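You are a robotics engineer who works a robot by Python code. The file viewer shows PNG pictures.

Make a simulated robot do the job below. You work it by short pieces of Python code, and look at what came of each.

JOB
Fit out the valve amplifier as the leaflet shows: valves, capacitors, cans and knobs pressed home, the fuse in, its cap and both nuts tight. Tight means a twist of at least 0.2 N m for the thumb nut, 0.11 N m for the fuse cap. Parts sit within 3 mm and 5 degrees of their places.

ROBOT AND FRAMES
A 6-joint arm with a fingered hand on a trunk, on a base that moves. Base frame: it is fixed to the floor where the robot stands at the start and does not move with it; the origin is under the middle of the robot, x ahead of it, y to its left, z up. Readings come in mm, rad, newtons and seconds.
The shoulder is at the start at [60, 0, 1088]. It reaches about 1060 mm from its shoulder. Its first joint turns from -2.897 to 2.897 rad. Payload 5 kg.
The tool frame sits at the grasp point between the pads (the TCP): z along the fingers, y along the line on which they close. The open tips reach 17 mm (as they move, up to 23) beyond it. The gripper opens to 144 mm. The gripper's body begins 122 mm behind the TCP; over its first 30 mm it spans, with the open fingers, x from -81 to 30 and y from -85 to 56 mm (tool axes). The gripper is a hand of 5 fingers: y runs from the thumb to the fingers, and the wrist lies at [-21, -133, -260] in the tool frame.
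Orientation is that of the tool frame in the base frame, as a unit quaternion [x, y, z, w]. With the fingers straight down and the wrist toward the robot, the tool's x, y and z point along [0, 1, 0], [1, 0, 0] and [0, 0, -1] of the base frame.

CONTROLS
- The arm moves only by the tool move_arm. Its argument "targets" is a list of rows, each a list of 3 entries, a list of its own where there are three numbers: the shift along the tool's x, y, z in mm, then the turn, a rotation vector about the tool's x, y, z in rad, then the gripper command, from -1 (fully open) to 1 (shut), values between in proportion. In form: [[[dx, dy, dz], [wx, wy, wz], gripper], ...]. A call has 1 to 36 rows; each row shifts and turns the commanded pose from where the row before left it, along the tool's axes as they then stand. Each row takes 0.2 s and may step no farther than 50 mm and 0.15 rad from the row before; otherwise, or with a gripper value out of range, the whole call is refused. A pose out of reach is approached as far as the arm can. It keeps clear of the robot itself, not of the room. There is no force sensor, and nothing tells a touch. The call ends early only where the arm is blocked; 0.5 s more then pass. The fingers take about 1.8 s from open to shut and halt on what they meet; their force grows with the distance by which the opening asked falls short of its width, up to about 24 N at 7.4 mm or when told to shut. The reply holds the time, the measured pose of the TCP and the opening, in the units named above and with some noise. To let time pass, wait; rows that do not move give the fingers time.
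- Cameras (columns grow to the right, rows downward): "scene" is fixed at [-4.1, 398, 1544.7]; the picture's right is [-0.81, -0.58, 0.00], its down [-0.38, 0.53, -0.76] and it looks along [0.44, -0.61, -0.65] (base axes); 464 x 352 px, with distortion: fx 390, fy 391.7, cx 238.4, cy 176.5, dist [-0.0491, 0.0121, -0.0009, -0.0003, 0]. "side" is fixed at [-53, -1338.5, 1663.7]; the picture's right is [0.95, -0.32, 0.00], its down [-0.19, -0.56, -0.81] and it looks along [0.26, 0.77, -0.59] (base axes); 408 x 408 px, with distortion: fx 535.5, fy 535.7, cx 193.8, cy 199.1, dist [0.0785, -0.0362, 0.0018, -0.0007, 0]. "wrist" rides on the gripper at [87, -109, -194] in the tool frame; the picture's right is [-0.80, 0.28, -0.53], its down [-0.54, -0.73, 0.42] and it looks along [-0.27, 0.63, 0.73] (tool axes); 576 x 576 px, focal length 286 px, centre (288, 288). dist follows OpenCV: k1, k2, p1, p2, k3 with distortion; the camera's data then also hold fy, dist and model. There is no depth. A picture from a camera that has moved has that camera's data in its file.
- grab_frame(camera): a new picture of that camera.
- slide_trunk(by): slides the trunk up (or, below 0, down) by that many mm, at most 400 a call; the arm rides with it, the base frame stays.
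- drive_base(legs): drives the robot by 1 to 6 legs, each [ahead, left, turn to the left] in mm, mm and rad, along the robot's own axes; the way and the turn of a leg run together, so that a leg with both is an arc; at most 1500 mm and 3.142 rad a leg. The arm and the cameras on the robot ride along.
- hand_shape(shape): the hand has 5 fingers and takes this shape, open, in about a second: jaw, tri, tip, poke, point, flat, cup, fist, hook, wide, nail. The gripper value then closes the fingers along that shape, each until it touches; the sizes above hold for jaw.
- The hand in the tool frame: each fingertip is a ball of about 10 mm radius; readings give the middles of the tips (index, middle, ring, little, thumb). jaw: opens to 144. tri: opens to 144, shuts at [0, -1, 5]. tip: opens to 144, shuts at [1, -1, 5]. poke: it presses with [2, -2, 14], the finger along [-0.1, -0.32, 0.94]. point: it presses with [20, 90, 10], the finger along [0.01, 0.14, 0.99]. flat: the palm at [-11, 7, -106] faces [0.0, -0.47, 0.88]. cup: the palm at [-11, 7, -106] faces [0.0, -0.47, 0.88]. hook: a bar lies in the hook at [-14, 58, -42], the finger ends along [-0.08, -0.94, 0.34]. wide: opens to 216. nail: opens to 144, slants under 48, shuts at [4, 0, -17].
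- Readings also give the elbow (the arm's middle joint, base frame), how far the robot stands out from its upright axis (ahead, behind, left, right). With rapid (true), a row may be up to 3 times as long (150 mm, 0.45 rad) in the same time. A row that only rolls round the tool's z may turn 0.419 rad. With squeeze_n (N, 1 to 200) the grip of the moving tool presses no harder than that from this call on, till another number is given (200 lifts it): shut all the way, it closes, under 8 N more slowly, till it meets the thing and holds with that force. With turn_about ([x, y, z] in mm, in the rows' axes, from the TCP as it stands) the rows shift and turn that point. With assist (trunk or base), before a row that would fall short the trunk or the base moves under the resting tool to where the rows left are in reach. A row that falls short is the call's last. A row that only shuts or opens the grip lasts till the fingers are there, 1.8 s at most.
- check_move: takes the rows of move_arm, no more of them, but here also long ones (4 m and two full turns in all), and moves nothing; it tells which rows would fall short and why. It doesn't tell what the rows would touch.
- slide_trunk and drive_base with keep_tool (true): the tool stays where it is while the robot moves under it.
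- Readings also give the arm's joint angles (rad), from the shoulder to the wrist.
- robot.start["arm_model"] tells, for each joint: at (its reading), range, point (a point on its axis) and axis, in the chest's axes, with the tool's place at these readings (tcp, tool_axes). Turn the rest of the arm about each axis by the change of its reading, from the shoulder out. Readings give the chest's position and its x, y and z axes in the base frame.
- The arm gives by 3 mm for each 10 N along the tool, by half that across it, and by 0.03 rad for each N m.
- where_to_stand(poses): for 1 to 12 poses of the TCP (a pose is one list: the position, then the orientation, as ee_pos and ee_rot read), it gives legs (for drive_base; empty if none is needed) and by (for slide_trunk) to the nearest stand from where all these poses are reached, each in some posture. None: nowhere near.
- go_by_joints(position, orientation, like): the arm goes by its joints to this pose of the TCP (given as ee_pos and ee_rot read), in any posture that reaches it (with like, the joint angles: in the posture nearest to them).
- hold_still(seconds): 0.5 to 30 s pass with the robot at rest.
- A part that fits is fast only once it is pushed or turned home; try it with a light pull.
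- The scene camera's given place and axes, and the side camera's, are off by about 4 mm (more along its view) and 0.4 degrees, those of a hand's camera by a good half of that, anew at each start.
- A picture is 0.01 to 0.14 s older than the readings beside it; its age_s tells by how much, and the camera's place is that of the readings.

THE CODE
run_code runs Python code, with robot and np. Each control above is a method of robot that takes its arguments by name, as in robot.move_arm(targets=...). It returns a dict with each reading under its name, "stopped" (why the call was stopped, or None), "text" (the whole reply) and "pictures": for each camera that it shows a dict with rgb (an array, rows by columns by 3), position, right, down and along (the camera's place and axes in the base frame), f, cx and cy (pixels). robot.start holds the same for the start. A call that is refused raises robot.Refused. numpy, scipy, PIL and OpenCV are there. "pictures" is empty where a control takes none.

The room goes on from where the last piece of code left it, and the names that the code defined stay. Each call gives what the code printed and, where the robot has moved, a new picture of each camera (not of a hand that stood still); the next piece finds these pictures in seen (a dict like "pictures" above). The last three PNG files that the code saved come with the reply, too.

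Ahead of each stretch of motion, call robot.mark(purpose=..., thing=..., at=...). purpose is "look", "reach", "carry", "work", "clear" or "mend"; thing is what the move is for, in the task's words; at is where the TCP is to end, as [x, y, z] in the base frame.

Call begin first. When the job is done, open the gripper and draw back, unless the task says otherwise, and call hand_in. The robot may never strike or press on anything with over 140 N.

Request:
begin()

```text
The code runs in /workdir/runs/start0.
time_s: 0.0
ee_pos: [-29.6, -459.7, 1079.3]
ee_rot: [0.707, 0.707, 0.0, -0.001]
grip_width: 143.5
shape: jaw
fingertips: [[8.9, 81.1, 5.3], [-16.3, 82.5, 5.4], [-39.4, 82.4, -0.2], [-61.3, 79.8, -25.9], [-0.4, -83.3, 3.2]]
joint angles: [2.004, 0.243, 0.0, 1.623, -0.044, 1.923, -2.71]
elbow: [8.4, -113.1, 1423.9]
trunk travel left (down, up): [-497.0, 93.0]
robot x, y, heading: [-3.3, -3.6, 0.002]
stands out: [319.0, 319.0, 319.0, 547.0]
chest position: [-1.3, -0.5, 1087.5]
chest axes: [[1.0, 0.0, 0.0009], [0.0, 1.0, 0.0009], [-0.0009, -0.0009, 1.0]]
at 0 s; pictures: scene, wrist, side
```

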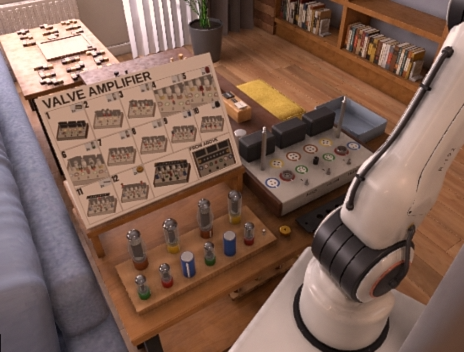

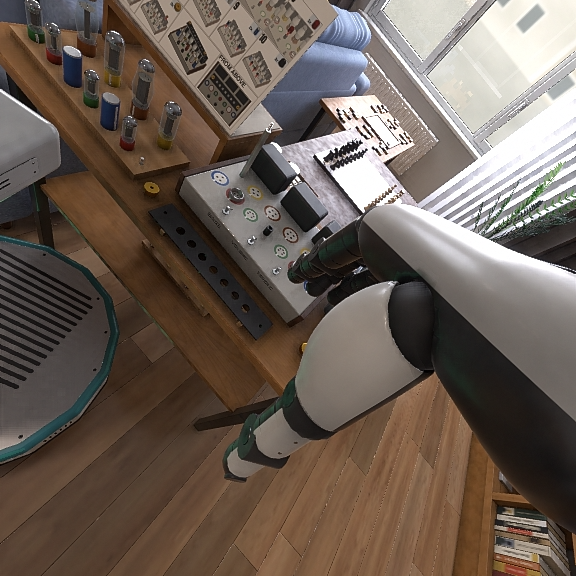

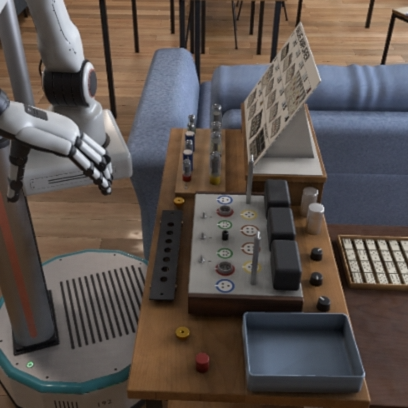

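```python
import numpy as np, cv2, json
from PIL import Image
s=robot.start
for k,v in s.items():
    if k not in('pictures','text'): print(k, v)
for c,p in s['pictures'].items():
    print(c,{k:(v if k!='rgb' else v.shape) for k,v in p.items()})
def up(img,name,box=None,f=3):
    if box is not None: img=img[box[1]:box[3],box[0]:box[2]]
    Image.fromarray(cv2.resize(img,None,fx=f,fy=f,interpolation=cv2.INTER_CUBIC)).save(name)
up(s['pictures']['scene']['rgb'],'a.png',None,3)
up(s['pictures']['side']['rgb'],'b.png',(100,0,408,408),3.5)
up(s['pictures']['wrist']['rgb'],'c.png',(0,0,400,400),3.5)
```

```text
stopped None
time_s 0.0
ee_pos [-29.6, -459.7, 1079.3]
ee_rot [0.707, 0.707, 0.0, -0.001]
grip_width 143.5
shape jaw
fingertips [[8.9, 81.1, 5.3], [-16.3, 82.5, 5.4], [-39.4, 82.4, -0.2], [-61.3, 79.8, -25.9], [-0.4, -83.3, 3.2]]
joint angles [2.004, 0.243, 0.0, 1.623, -0.044, 1.923, -2.71]
elbow [8.4, -113.1, 1423.9]
trunk travel left (down, up) [-497.0, 93.0]
robot x, y, heading [-3.3, -3.6, 0.002]
stands out [319.0, 319.0, 319.0, 547.0]
chest position [-1.3, -0.5, 1087.5]
chest axes [[1.0, 0.0, 0.0009], [0.0, 1.0, 0.0009], [-0.0009, -0.0009, 1.0]]
arm_model {'at': [2.00381, 0.24243, 0.0, 1.62316, -0.04433, 1.92405, -2.71119], 'range': [[-2.86234, 2.86234], [-1.46608, 2.05949], [0.0, 0.0], [0.03491, 2.56563], [-2.86234, 2.86234], [-2.86234, 2.86234], [-3.00197, 3.00197]], 'point': [[60.8, 0.8, -171.4], [60.9, 1.0, 0.2], [50.3, -22.1, 103.2], [9.6, -110.3, 334.3], [-47.9, -234.7, 333.8], [-160.0, -477.0, 253.0], [-117.9, -477.1, 197.1]], 'axis': [[-0.0009, -0.0009, -1.0], [0.9077, -0.4197, -0.0004], [0.0, 0.0, 0.0], [0.9077, -0.4197, -0.0004], [-0.4018, -0.8688, -0.2894], [0.5889, -0.7875, -0.1818], [0.6011, -0.0011, -0.7992]], 'slides': [False, False, False, False,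 False, False, False], 'tcp': [-26.9, -456.0, -7.3], 'tool_axes': [[0.0007, 1.0, -0.0009], [1.0, -0.0007, -0.0009], [-0.0009, -0.0009, -1.0]]}
scene {'position': array([  -4.1,  398. , 1544.7]), 'right': array([-0.8119, -0.5838,  0.    ]), 'down': array([-0.3816,  0.5307, -0.7568]), 'along': array([ 0.4418, -0.6145, -0.6536]), 'f': 390.0, 'cx': 238.4, 'cy': 176.5, 'fy': 391.7, 'dist': array([-0.0491,  0.0121, -0.0009, -0.0003,  0.    ]), 'model': 'radial', 'age_s': 0.048, 'rgb': (352, 464, 3)}
wrist {'position': array([-136. , -371.2, 1273.8]), 'right': array([ 0.2829, -0.7961,  0.5351]), 'down': array([-0.725 , -0.5427, -0.4241]), 'along': array([ 0.6279, -0.268 , -0.7307]), 'f': 285.5, 'cx': 288.0, 'cy': 288.0, 'age_s': 0.018, 'rgb': (576, 576, 3)}
side {'position': array([  -53. , -1338.5,  1663.7]), 'right': array([ 0.9477, -0.3192,  0.    ]), 'down': array([-0.1882, -0.5589, -0.8076]), 'along': array([ 0.2578,  0.7654, -0.5897]), 'f': 535.5, 'cx': 193.8, 'cy': 199.1, 'fy': 535.7, 'dist': array([ 0.0785, -0.0362,  0.0018, -0.0007,  0.    ]), 'model': 'radial', 'age_s': 0.047, 'rgb': (408, 408, 3)}
at 0 s; pictures: a.png, b.png, c.png
```

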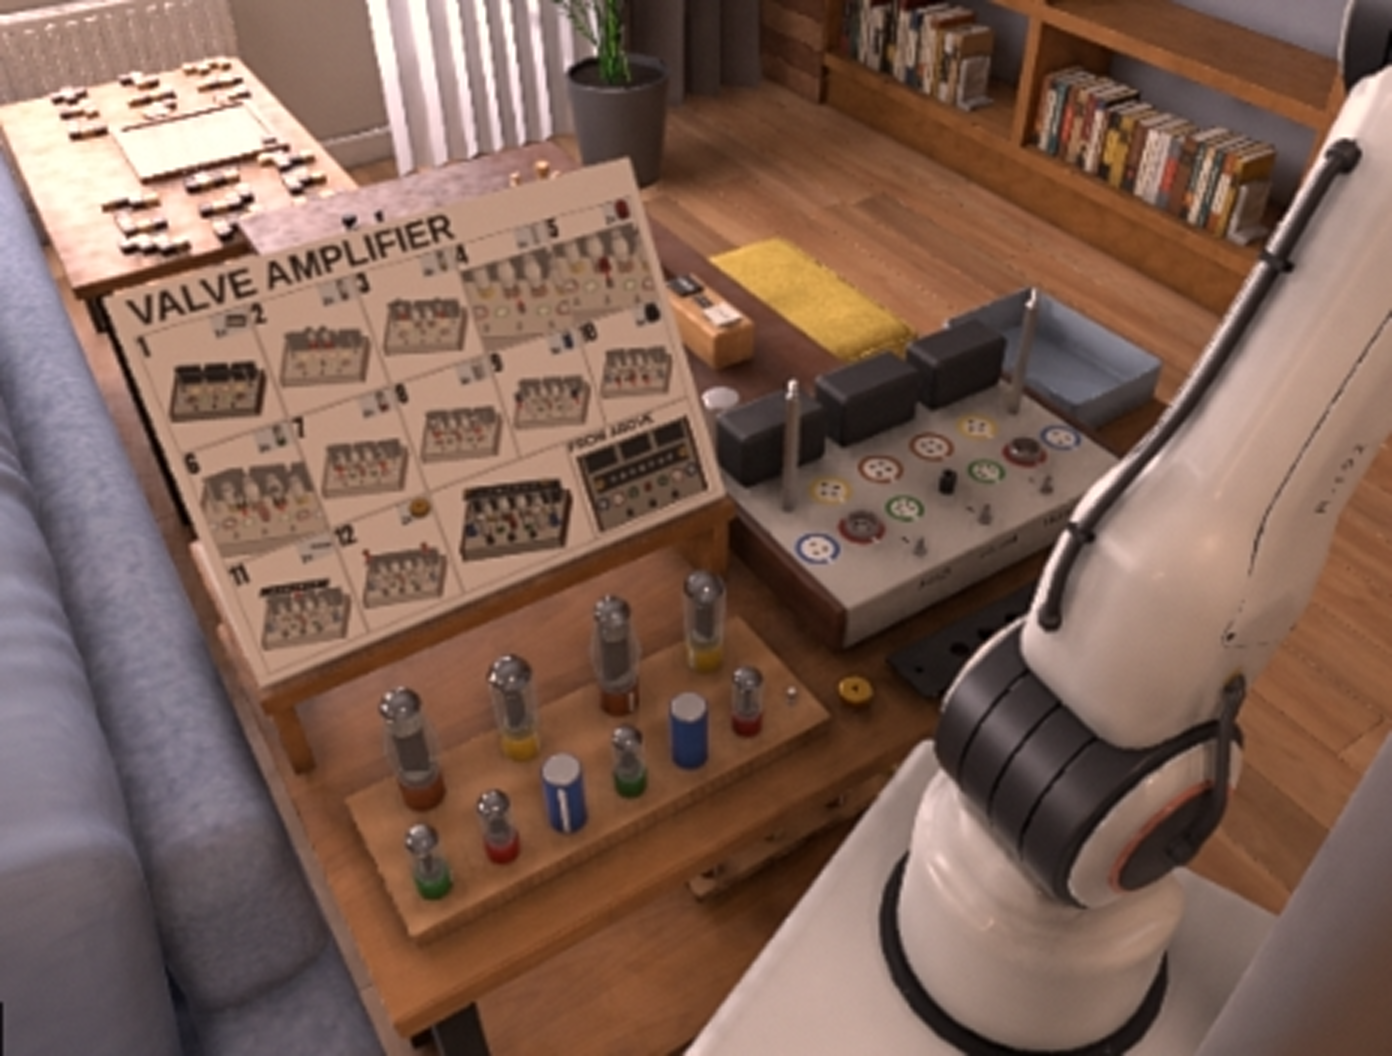

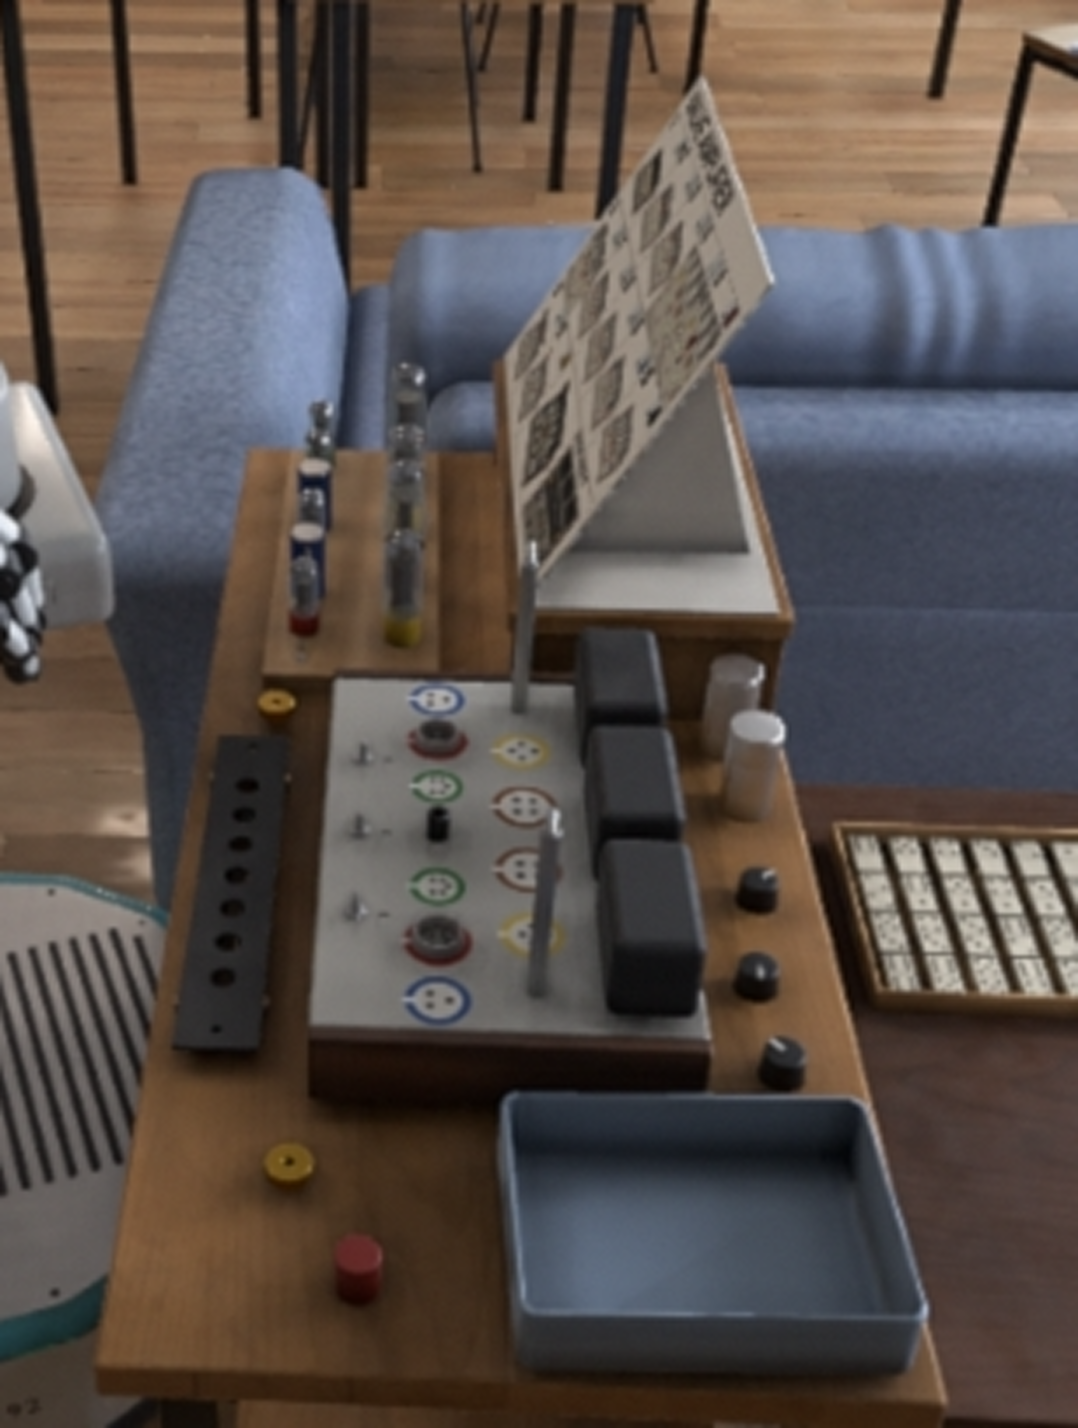

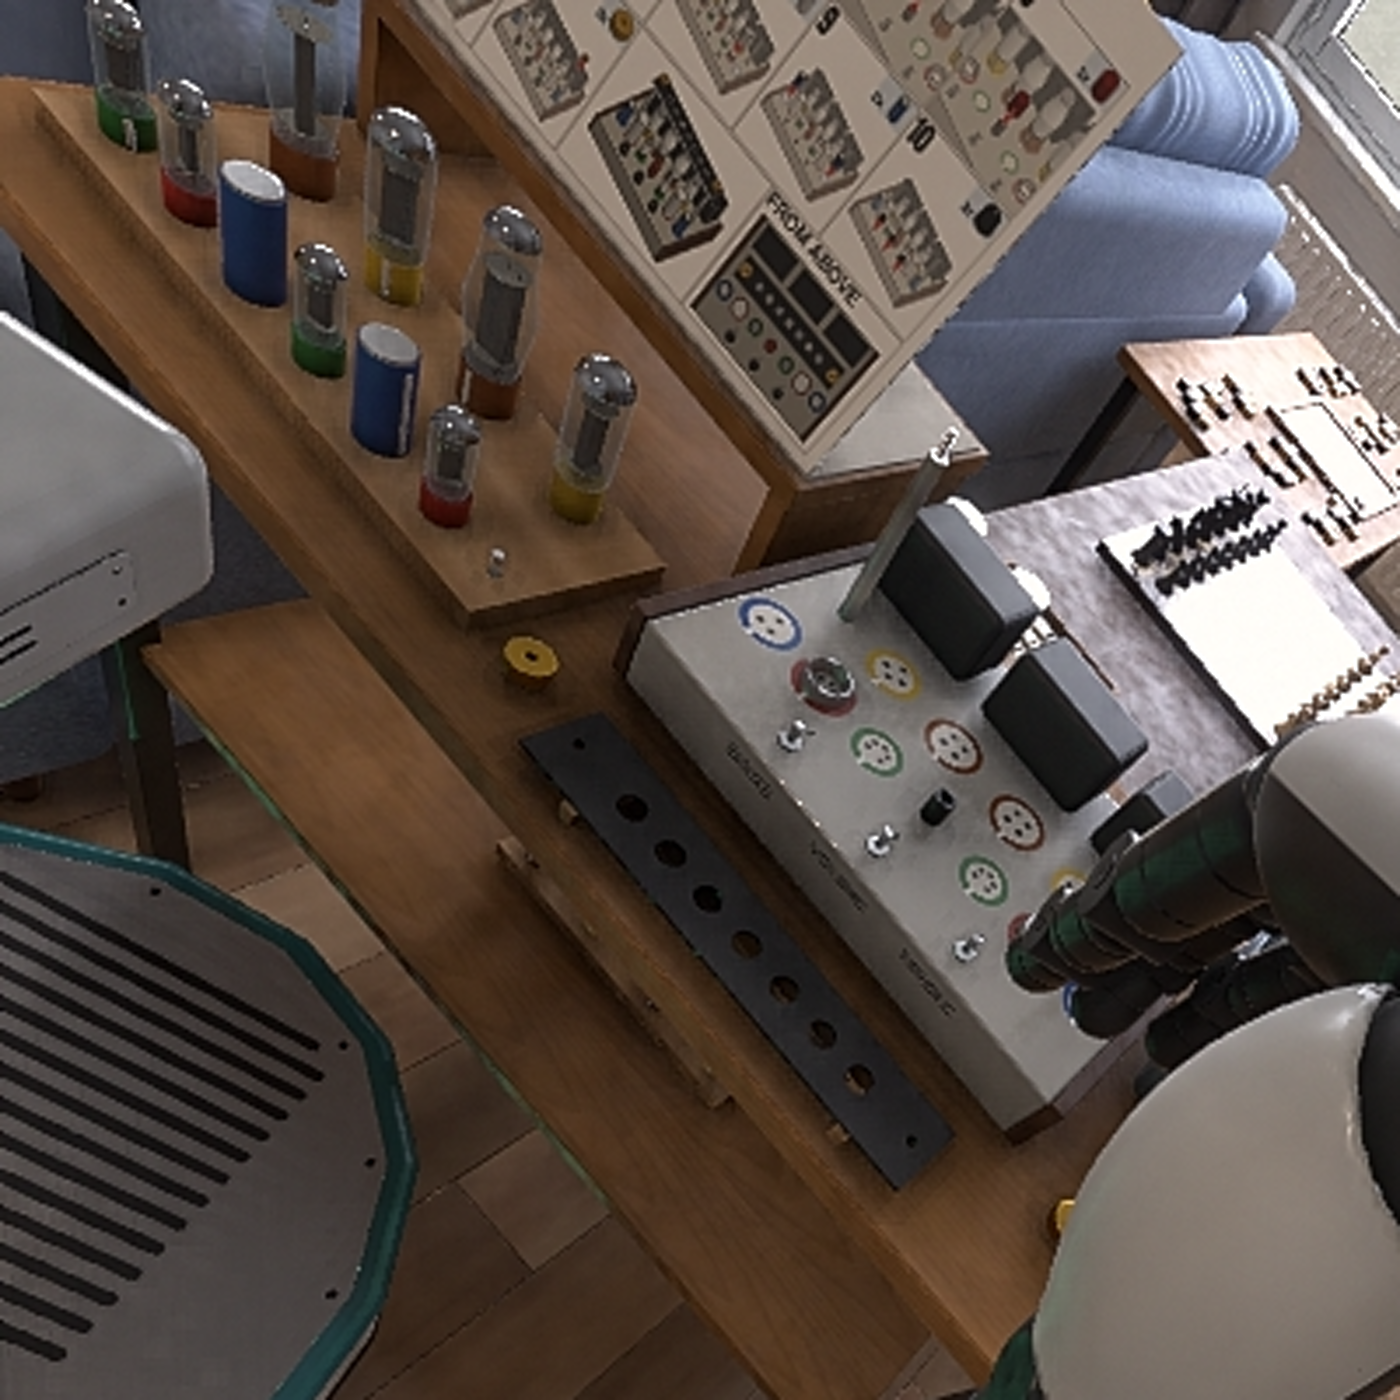

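```python
import time
from scipy.spatial.transform import Rotation as Rot
from scipy.optimize import least_squares
np.set_printoptions(precision=2,suppress=True,linewidth=170)
def grab(c,n=6):
    ps=[]
    for i in range(n):
        r=robot.grab_frame(camera=c); ps.append(r['pictures'][c])
    p=dict(ps[0]); p['rgb']=np.mean([q['rgb'].astype(np.float32) for q in ps],0)
    for k in('position','right','down','along'):
        p[k]=np.mean([np.array(q[k],float) for q in ps],0)
    p['all']=ps; p['last']=r
    return p
t=time.time()
S0=grab('scene',10); D0=grab('side',10); W0=grab('wrist',10)
print(time.time()-t)
print({k:v for k,v in W0['last'].items() if k!='pictures'})
for q in W0['all']: print(q['position'],q['along'],q['f'])
print(np.std([q['rgb'].astype(float) for q in S0['all']],0).mean(),np.std([q['rgb'].astype(float) for q in D0['all']],0).mean(),np.std([q['rgb'].astype(float) for q in W0['all']],0).mean())
def up(img,name,box=None,f=3,gam=1.0):
    if box is not None: img=img[box[1]:box[3],box[0]:box[2]]
    o=cv2.resize(img.astype(np.float32),None,fx=f,fy=f,interpolation=cv2.INTER_CUBIC)
    o=255*(np.clip(o,0,255)/255)**gam
    Image.fromarray(o.astype(np.uint8)).save(name)
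up(S0['rgb'],'a.png',(25,45,255,235),6)
```

```text
20.36138391494751
{'stopped': None, 'text': 'taken', 'taken': ''}
[-136.  -371.2 1273.8] [ 0.63 -0.27 -0.73] 285.5
[-136.  -371.2 1273.8] [ 0.63 -0.27 -0.73] 285.5
[-136.  -371.2 1273.8] [ 0.63 -0.27 -0.73] 285.5
[-136.  -371.2 1273.8] [ 0.63 -0.27 -0.73] 285.5
[-136.  -371.2 1273.8] [ 0.63 -0.27 -0.73] 285.5
[-136.  -371.2 1273.8] [ 0.63 -0.27 -0.73] 285.5
[-136.  -371.2 1273.8] [ 0.63 -0.27 -0.73] 285.5
[-136.  -371.2 1273.8] [ 0.63 -0.27 -0.73] 285.5
[-136.  -371.2 1273.8] [ 0.63 -0.27 -0.73] 285.5
[-136.  -371.2 1273.8] [ 0.63 -0.27 -0.73] 285.5
0.7269277460325579 0.708901233408084 4.168551590314409
at 0 s; pictures: a.png
```

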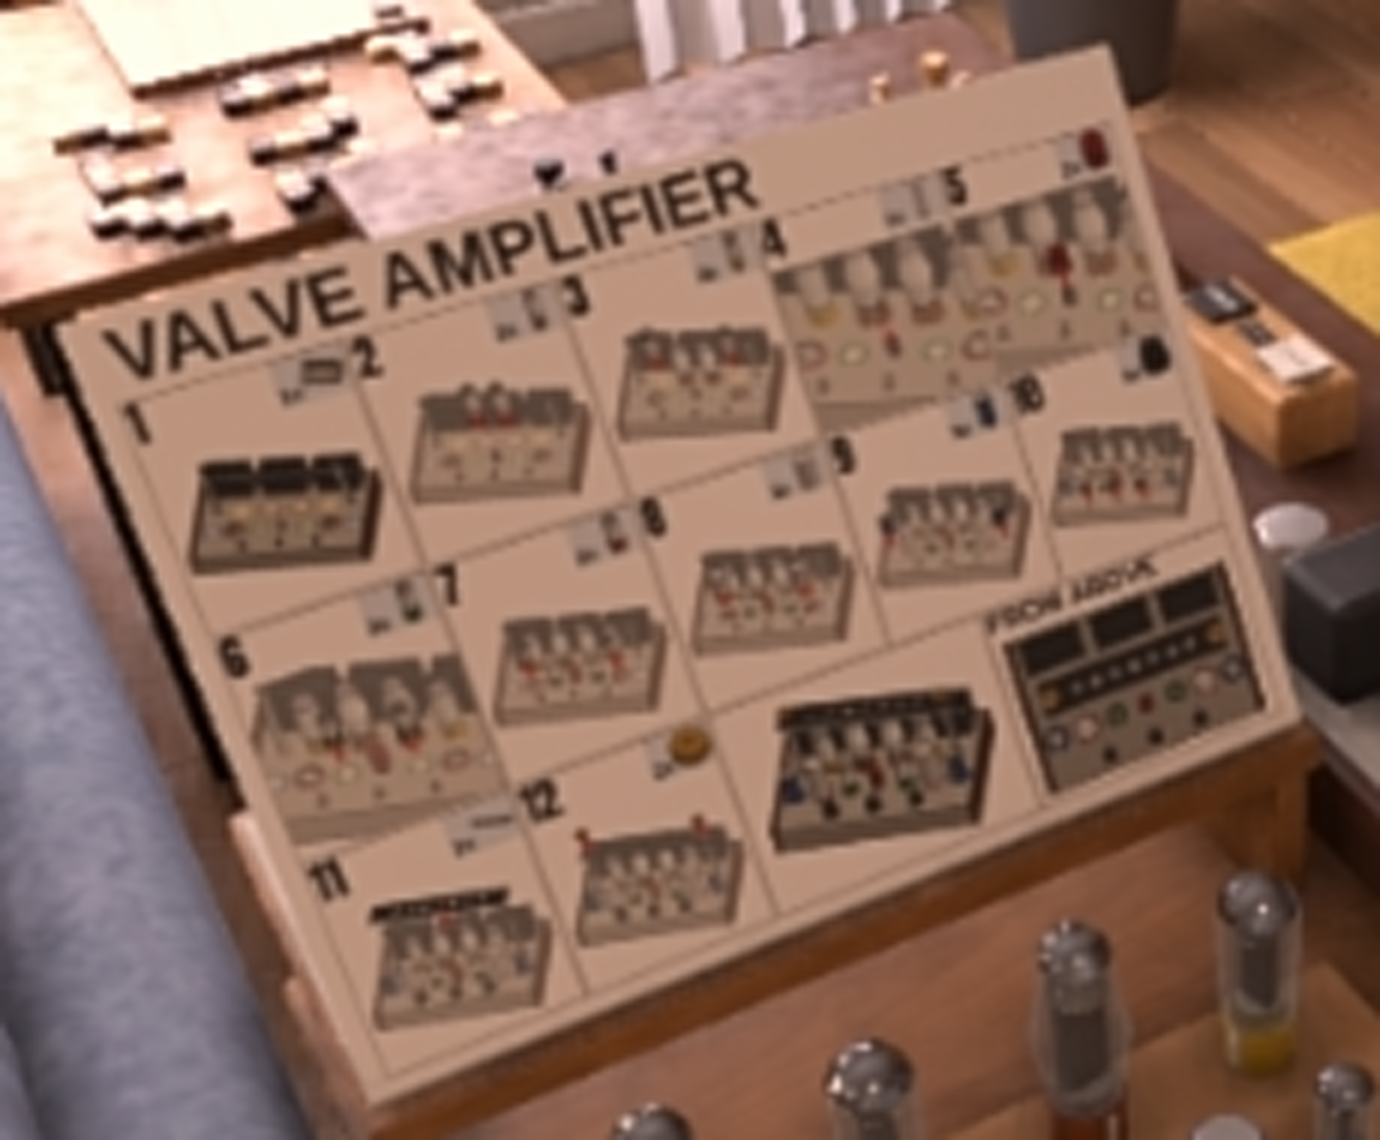

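```python
def camK(p):
    return np.array([[p['f'],0,p['cx']],[0,p.get('fy',p['f']),p['cy']],[0,0,1.]])
def camR(p):
    R=np.array([p['right'],p['down'],p['along']],float)
    u,_,vt=np.linalg.svd(R); return u@vt
def proj(p,X):
    X=np.atleast_2d(np.array(X,float))
    c=(X-p['position'])@camR(p).T
    x=c[:,0]/c[:,2]; y=c[:,1]/c[:,2]
    if 'dist' in p:
        k1,k2,p1,p2,k3=p['dist']; r2=x*x+y*y; g=1+k1*r2+k2*r2**2+k3*r2**3
        x,y=x*g+2*p1*x*y+p2*(r2+2*x*x), y*g+p1*(r2+2*y*y)+2*p2*x*y
    return np.stack([p['f']*x+p['cx'],p.get('fy',p['f'])*y+p['cy']],1)
def ray(p,uv):
    uv=np.array(uv,float).reshape(-1,1,2)
    n=cv2.undistortPoints(uv,camK(p),np.array(p.get('dist',np.zeros(5)),float)).reshape(-1,2)
    d=np.c_[n,np.ones(len(n))]@camR(p)
    return d/np.linalg.norm(d,axis=1,keepdims=True)
def atz(p,uv,z):
    d=ray(p,uv); o=np.array(p['position'],float)
    r=o+d*((z-o[2])/d[:,2])[:,None]
    return r[0] if len(r)==1 else r
def tri(obs):
    A=np.zeros((3,3)); b=np.zeros(3)
    for p,uv in obs:
        d=ray(p,uv)[0]; M=np.eye(3)-np.outer(d,d); A+=M; b+=M@p['position']
    X=np.linalg.solve(A,b)
    return X,[np.round(proj(p,X)[0]-uv,1) for p,uv in obs]
def zoom(p,name,box,f=6,gam=0.8,grid=10,pts=None,lines=None,ret=False):
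    # pixel centres at integer coords; tick labels in source px
    img=p['rgb'] if isinstance(p,dict) else p
    x0,y0,x1,y1=[int(v) for v in box]
    W=int((x1-x0)*f);H=int((y1-y0)*f)
    M=np.array([[1/f,0,x0],[0,1/f,y0]],np.float32)
    o=cv2.warpAffine(img.astype(np.float32),M,(W,H),flags=cv2.INTER_CUBIC|cv2.WARP_INVERSE_MAP)
    o=(255*(np.clip(o,0,255)/255)**gam).astype(np.uint8).copy()
    if grid:
        for x in range((x0//grid+1)*grid,x1,grid):
            X=int((x-x0)*f); cv2.line(o,(X,0),(X,8),(0,255,255),1); cv2.putText(o,str(x),(X-12,20),0,0.4,(0,255,255),1)
        for y in range((y0//grid+1)*grid,y1,grid):
            Y=int((y-y0)*f); cv2.line(o,(0,Y),(8,Y),(0,255,255),1); cv2.putText(o,str(y),(10,Y+4),0,0.4,(0,255,255),1)
    if pts is not None:
        for u,v in np.array(pts).reshape(-1,2):
            if abs(u)<3000 and abs(v)<3000: cv2.circle(o,(int(round((u-x0)*f*16)),int(round((v-y0)*f*16))),24,(255,0,255),-1,cv2.LINE_AA,4)
    if lines is not None:
        for L in lines:
            q=np.round((np.clip(np.array(L),-2000,2000)-[x0,y0])*f*16).astype(np.int32)
            cv2.polylines(o,[q],False,(0,255,0),1,cv2.LINE_AA,4)
    if ret: return o
    Image.fromarray(o).save(name)
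zoom(S0,'a.png',(230,90,390,250),8)
zoom(D0,'b.png',(140,140,340,390),6)
zoom(W0,'c.png',(130,110,330,350),6)
```

```text
at 0 s; pictures: a.png, b.png, c.png
```

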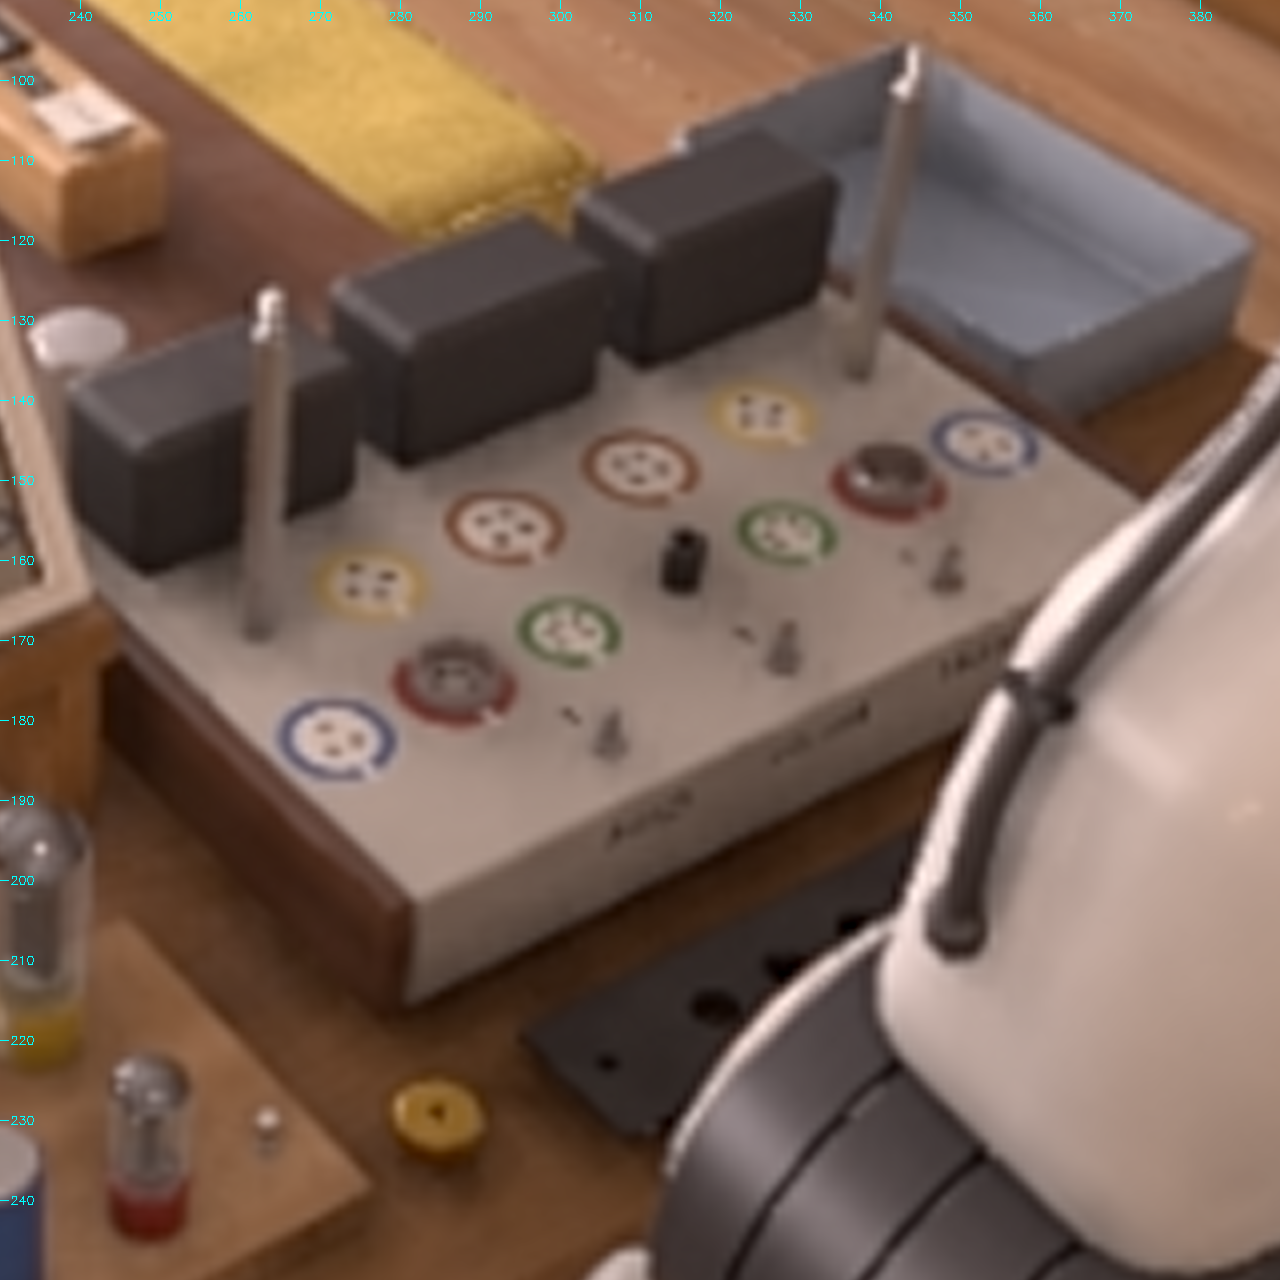

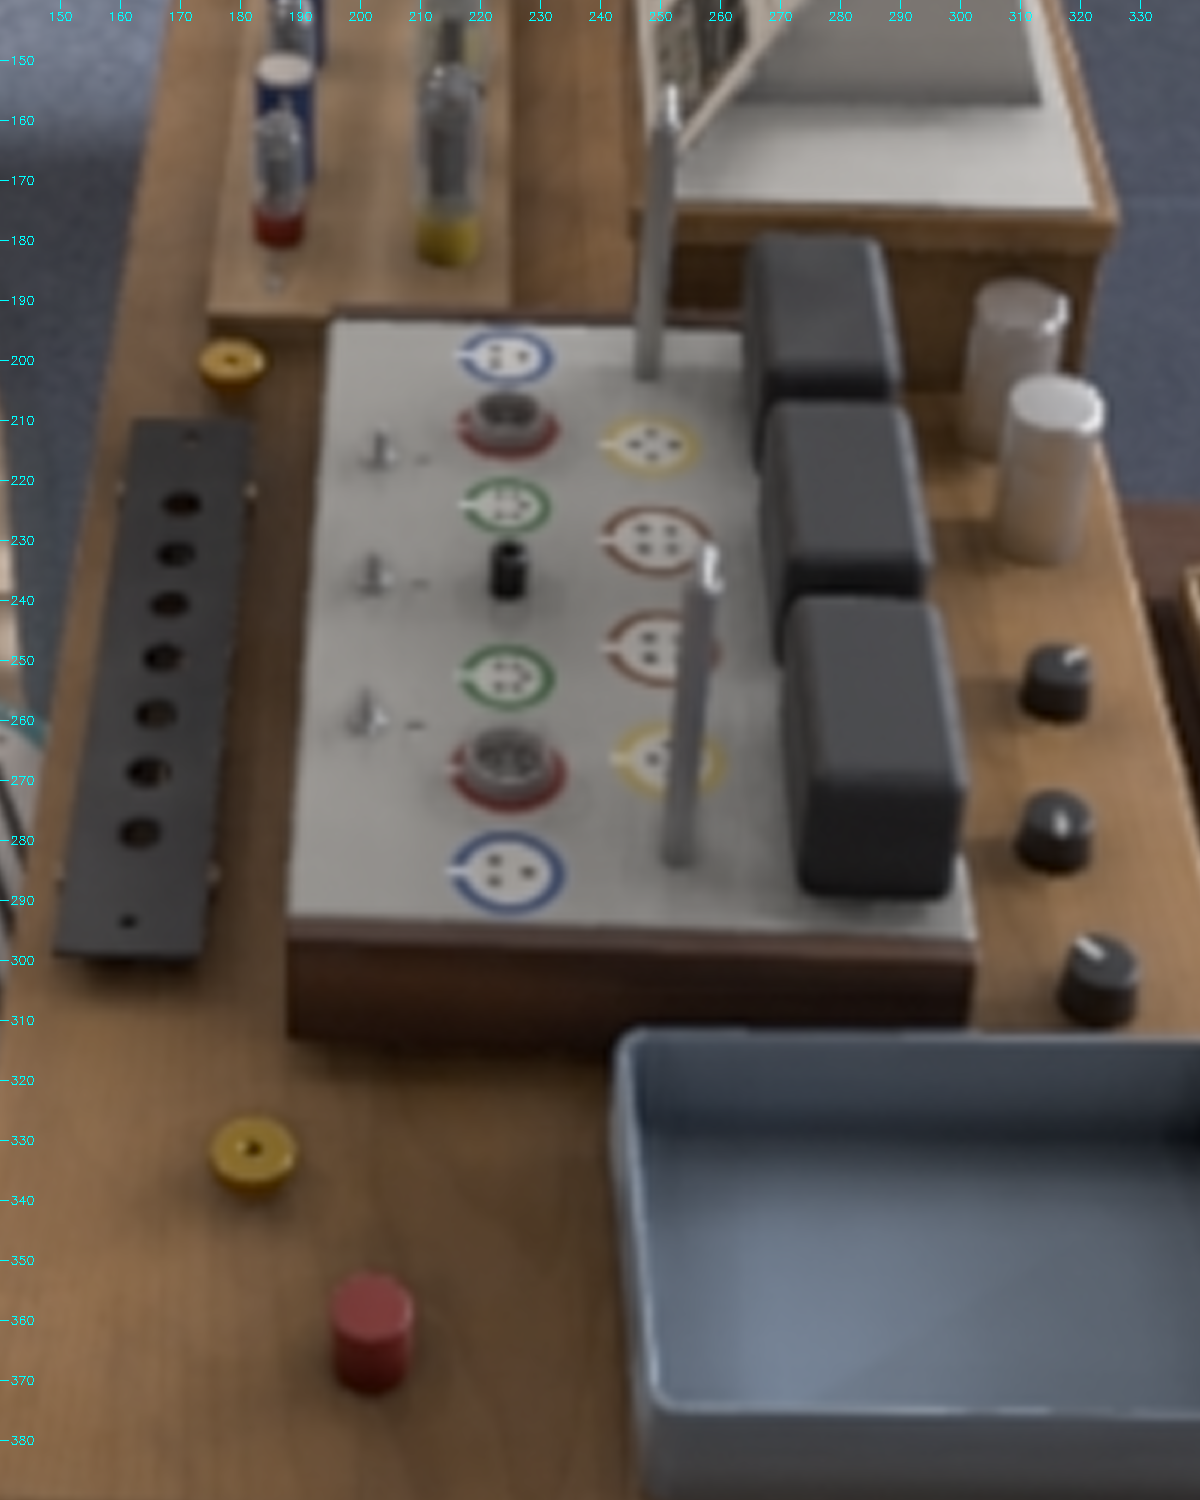

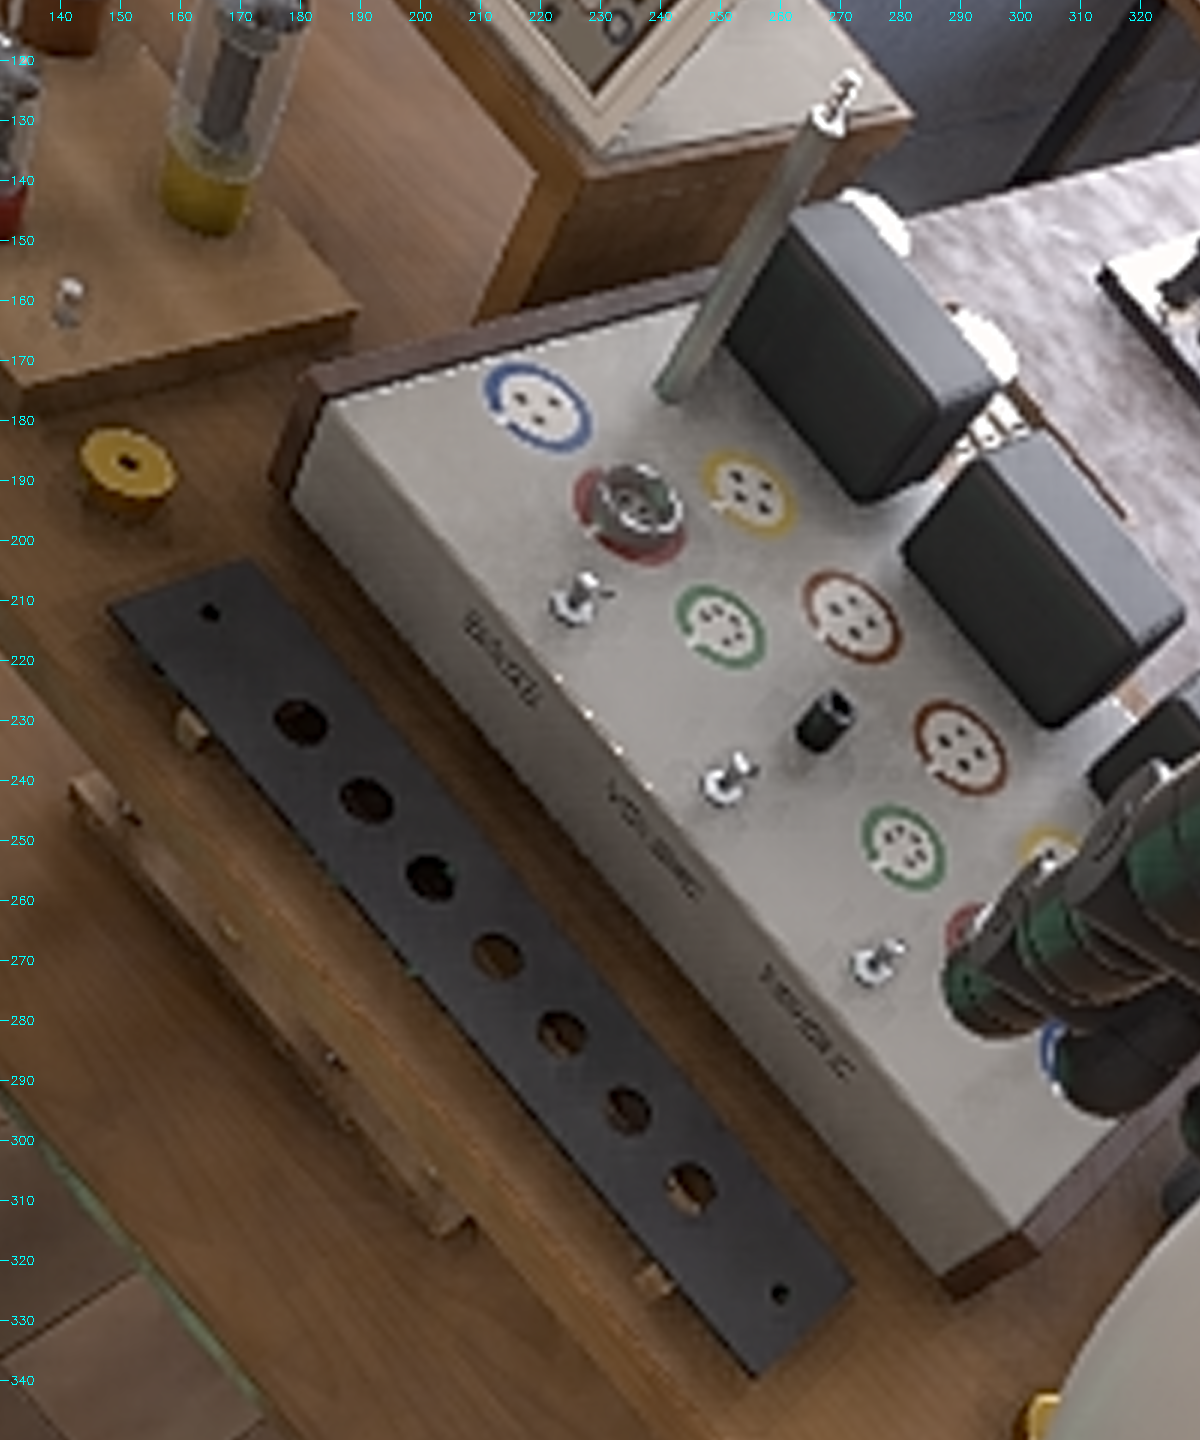

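```python
for p in (S0,D0,W0):
    p['cx']-=0.5; p['cy']-=0.5
def zs(pt,x0,y0,f): return np.array([x0+pt[0]/f,y0+pt[1]/f])
oS={k:zs(v,230,90,8) for k,v in dict(blueL=(337,740),redL=(454,685),greenL=(569,632),yellowL=(371,586),brownL=(505,527),brownR=(640,468),yellowR=(762,415),greenR=(787,533),redR=(889,486),blueR=(985,443),holder=(687,537),postLt=(271,290),postLb=(258,634),postRt=(914,48),postRb=(859,374),nutL=(436,1110),phL=(607,1062),fuse=(267,1120),cFL=(413,903),bdFR=(371,1188),bdBR=(122,920)).items()}
oD={k:zs(v,140,140,6) for k,v in dict(blueL=(506,357),redL=(508,428),greenL=(507,505),yellowL=(652,445),brownL=(657,541),brownR=(661,649),yellowR=(668,760),greenR=(507,677),redR=(509,773),blueR=(508,872),holder=(509,550),postLt=(672,88),postLb=(648,375),postRt=(711,545),postRb=(679,860),nutL=(231,360),phL=(192,435),phR=(128,921),cFL=(329,319),cFR=(288,913),bdFR=(209,314),cFRb=(288,1037)).items()}
oW={k:zs(v,130,110,6) for k,v in dict(blueL=(537,406),redL=(628,516),greenL=(720,627),yellowL=(749,494),brownL=(853,617),brownR=(961,748),greenR=(903,847),holder=(838,705),postLt=(851,76),postLb=(668,392),nutL=(128,462),phL=(210,611),phR=(780,1293),fuse=(71,288),cFL=(327,400),cFR=(1015,1230),bdFR=(22,385),bdBR=(358,311),cFRb=(955,1302)).items()}
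P0={}
for k in list(dict.fromkeys(list(oS)+list(oD)+list(oW))):
    obs=[(p,o[k]) for p,o in((S0,oS),(D0,oD),(W0,oW)) if k in o]
    if len(obs)>1:
        X,e=tri(obs); P0[k]=X; print(k,X,*e)
zoom(S0,'a.png',(110,180,290,320),8)
zoom(W0,'b.png',(0,0,200,190),7)
zoom(D0,'c.png',(160,10,340,200),7)
```

```text
blueL [ 382.59 -294.29  840.9 ] [-0.9  0.1] [-0.6 -1.3] [0.8 2.2]
redL [ 364.84 -341.97  840.67] [-1.   0.1] [-0.6 -1.2] [0.9 2. ]
greenL [ 345.99 -390.24  840.7 ] [-0.9  0.2] [-0.4 -1.2] [0.8 1.9]
yellowL [ 417.33 -372.29  840.55] [-1.1 -0.1] [-0.7 -1.1] [0.7 2. ]
brownL [ 395.07 -430.36  840.51] [-1. -0.] [-0.5 -1.4] [0.5 2.1]
brownR [ 370.99 -491.28  840.62] [-0.9  0.1] [-0.2 -1.4] [0.4 2. ]
yellowR [ 347.44 -552.53  839.57] [-0. -0.] [-0.1  0. ]
greenR [ 308.53 -487.27  840.28] [-1.   0.2] [-0.3 -1.4] [0.7 2. ]
redR [ 289.  -540.1  839.2] [-0.1 -0.1] [-0.2  0.1]
blueR [ 270.33 -586.91  839.19] [-0.1 -0.1] [-0.2  0.1]
holder [ 327.43 -438.74  860.35] [-0.9  0.3] [-0.4 -1.4] [0.8 2.1]
postLt [ 436.67 -325.31  984.47] [-1.  -0.1] [-0.8 -1.3] [0.7 2.6]
postLb [ 435.57 -326.13  840.87] [-1.  -0.2] [-0.6 -1.3] [0.6 2.3]
postRt [ 332.29 -599.25  982.56] [-0.2 -0.2] [-0.3  0.2]
postRb [ 329.67 -600.93  839.19] [-0.3 -0.2] [-0.4  0.2]
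nutL [ 285.52 -204.05  799.5 ] [-0.6  0.4] [-0.3 -1.3] [1.3 2.1]
phL [ 251.75 -253.54  800.05] [-0.8  0.2] [-0.4 -1.1] [1. 2.]
fuse [ 317.62 -156.23  820.07] [-0.1 -0.2] [-0.2  0.2]
cFL [ 320.39 -243.22  840.68] [-0.4  0.1] [ 0.1 -1.2] [0.3 2.1]
bdFR [ 286.49 -165.79  799.13] [-0.8  0.1] [-0.4 -1.3] [1.1 2.4]
bdBR [ 411.83 -213.89  804.44] [-0.1 -0.2] [-0.2  0.1]
phR [ 149.39 -522.28  794.02] [ 0.9 -0.8] [-0.4  1.3]
cFR [ 193.37 -576.92  836.85] [ 0.7 -0.8] [-0.3  1.1]
cFRb [ 189.88 -587.23  785.63] [ 0.8 -0.8] [-0.3  1.1]
at 0 s; pictures: a.png, b.png, c.png
```

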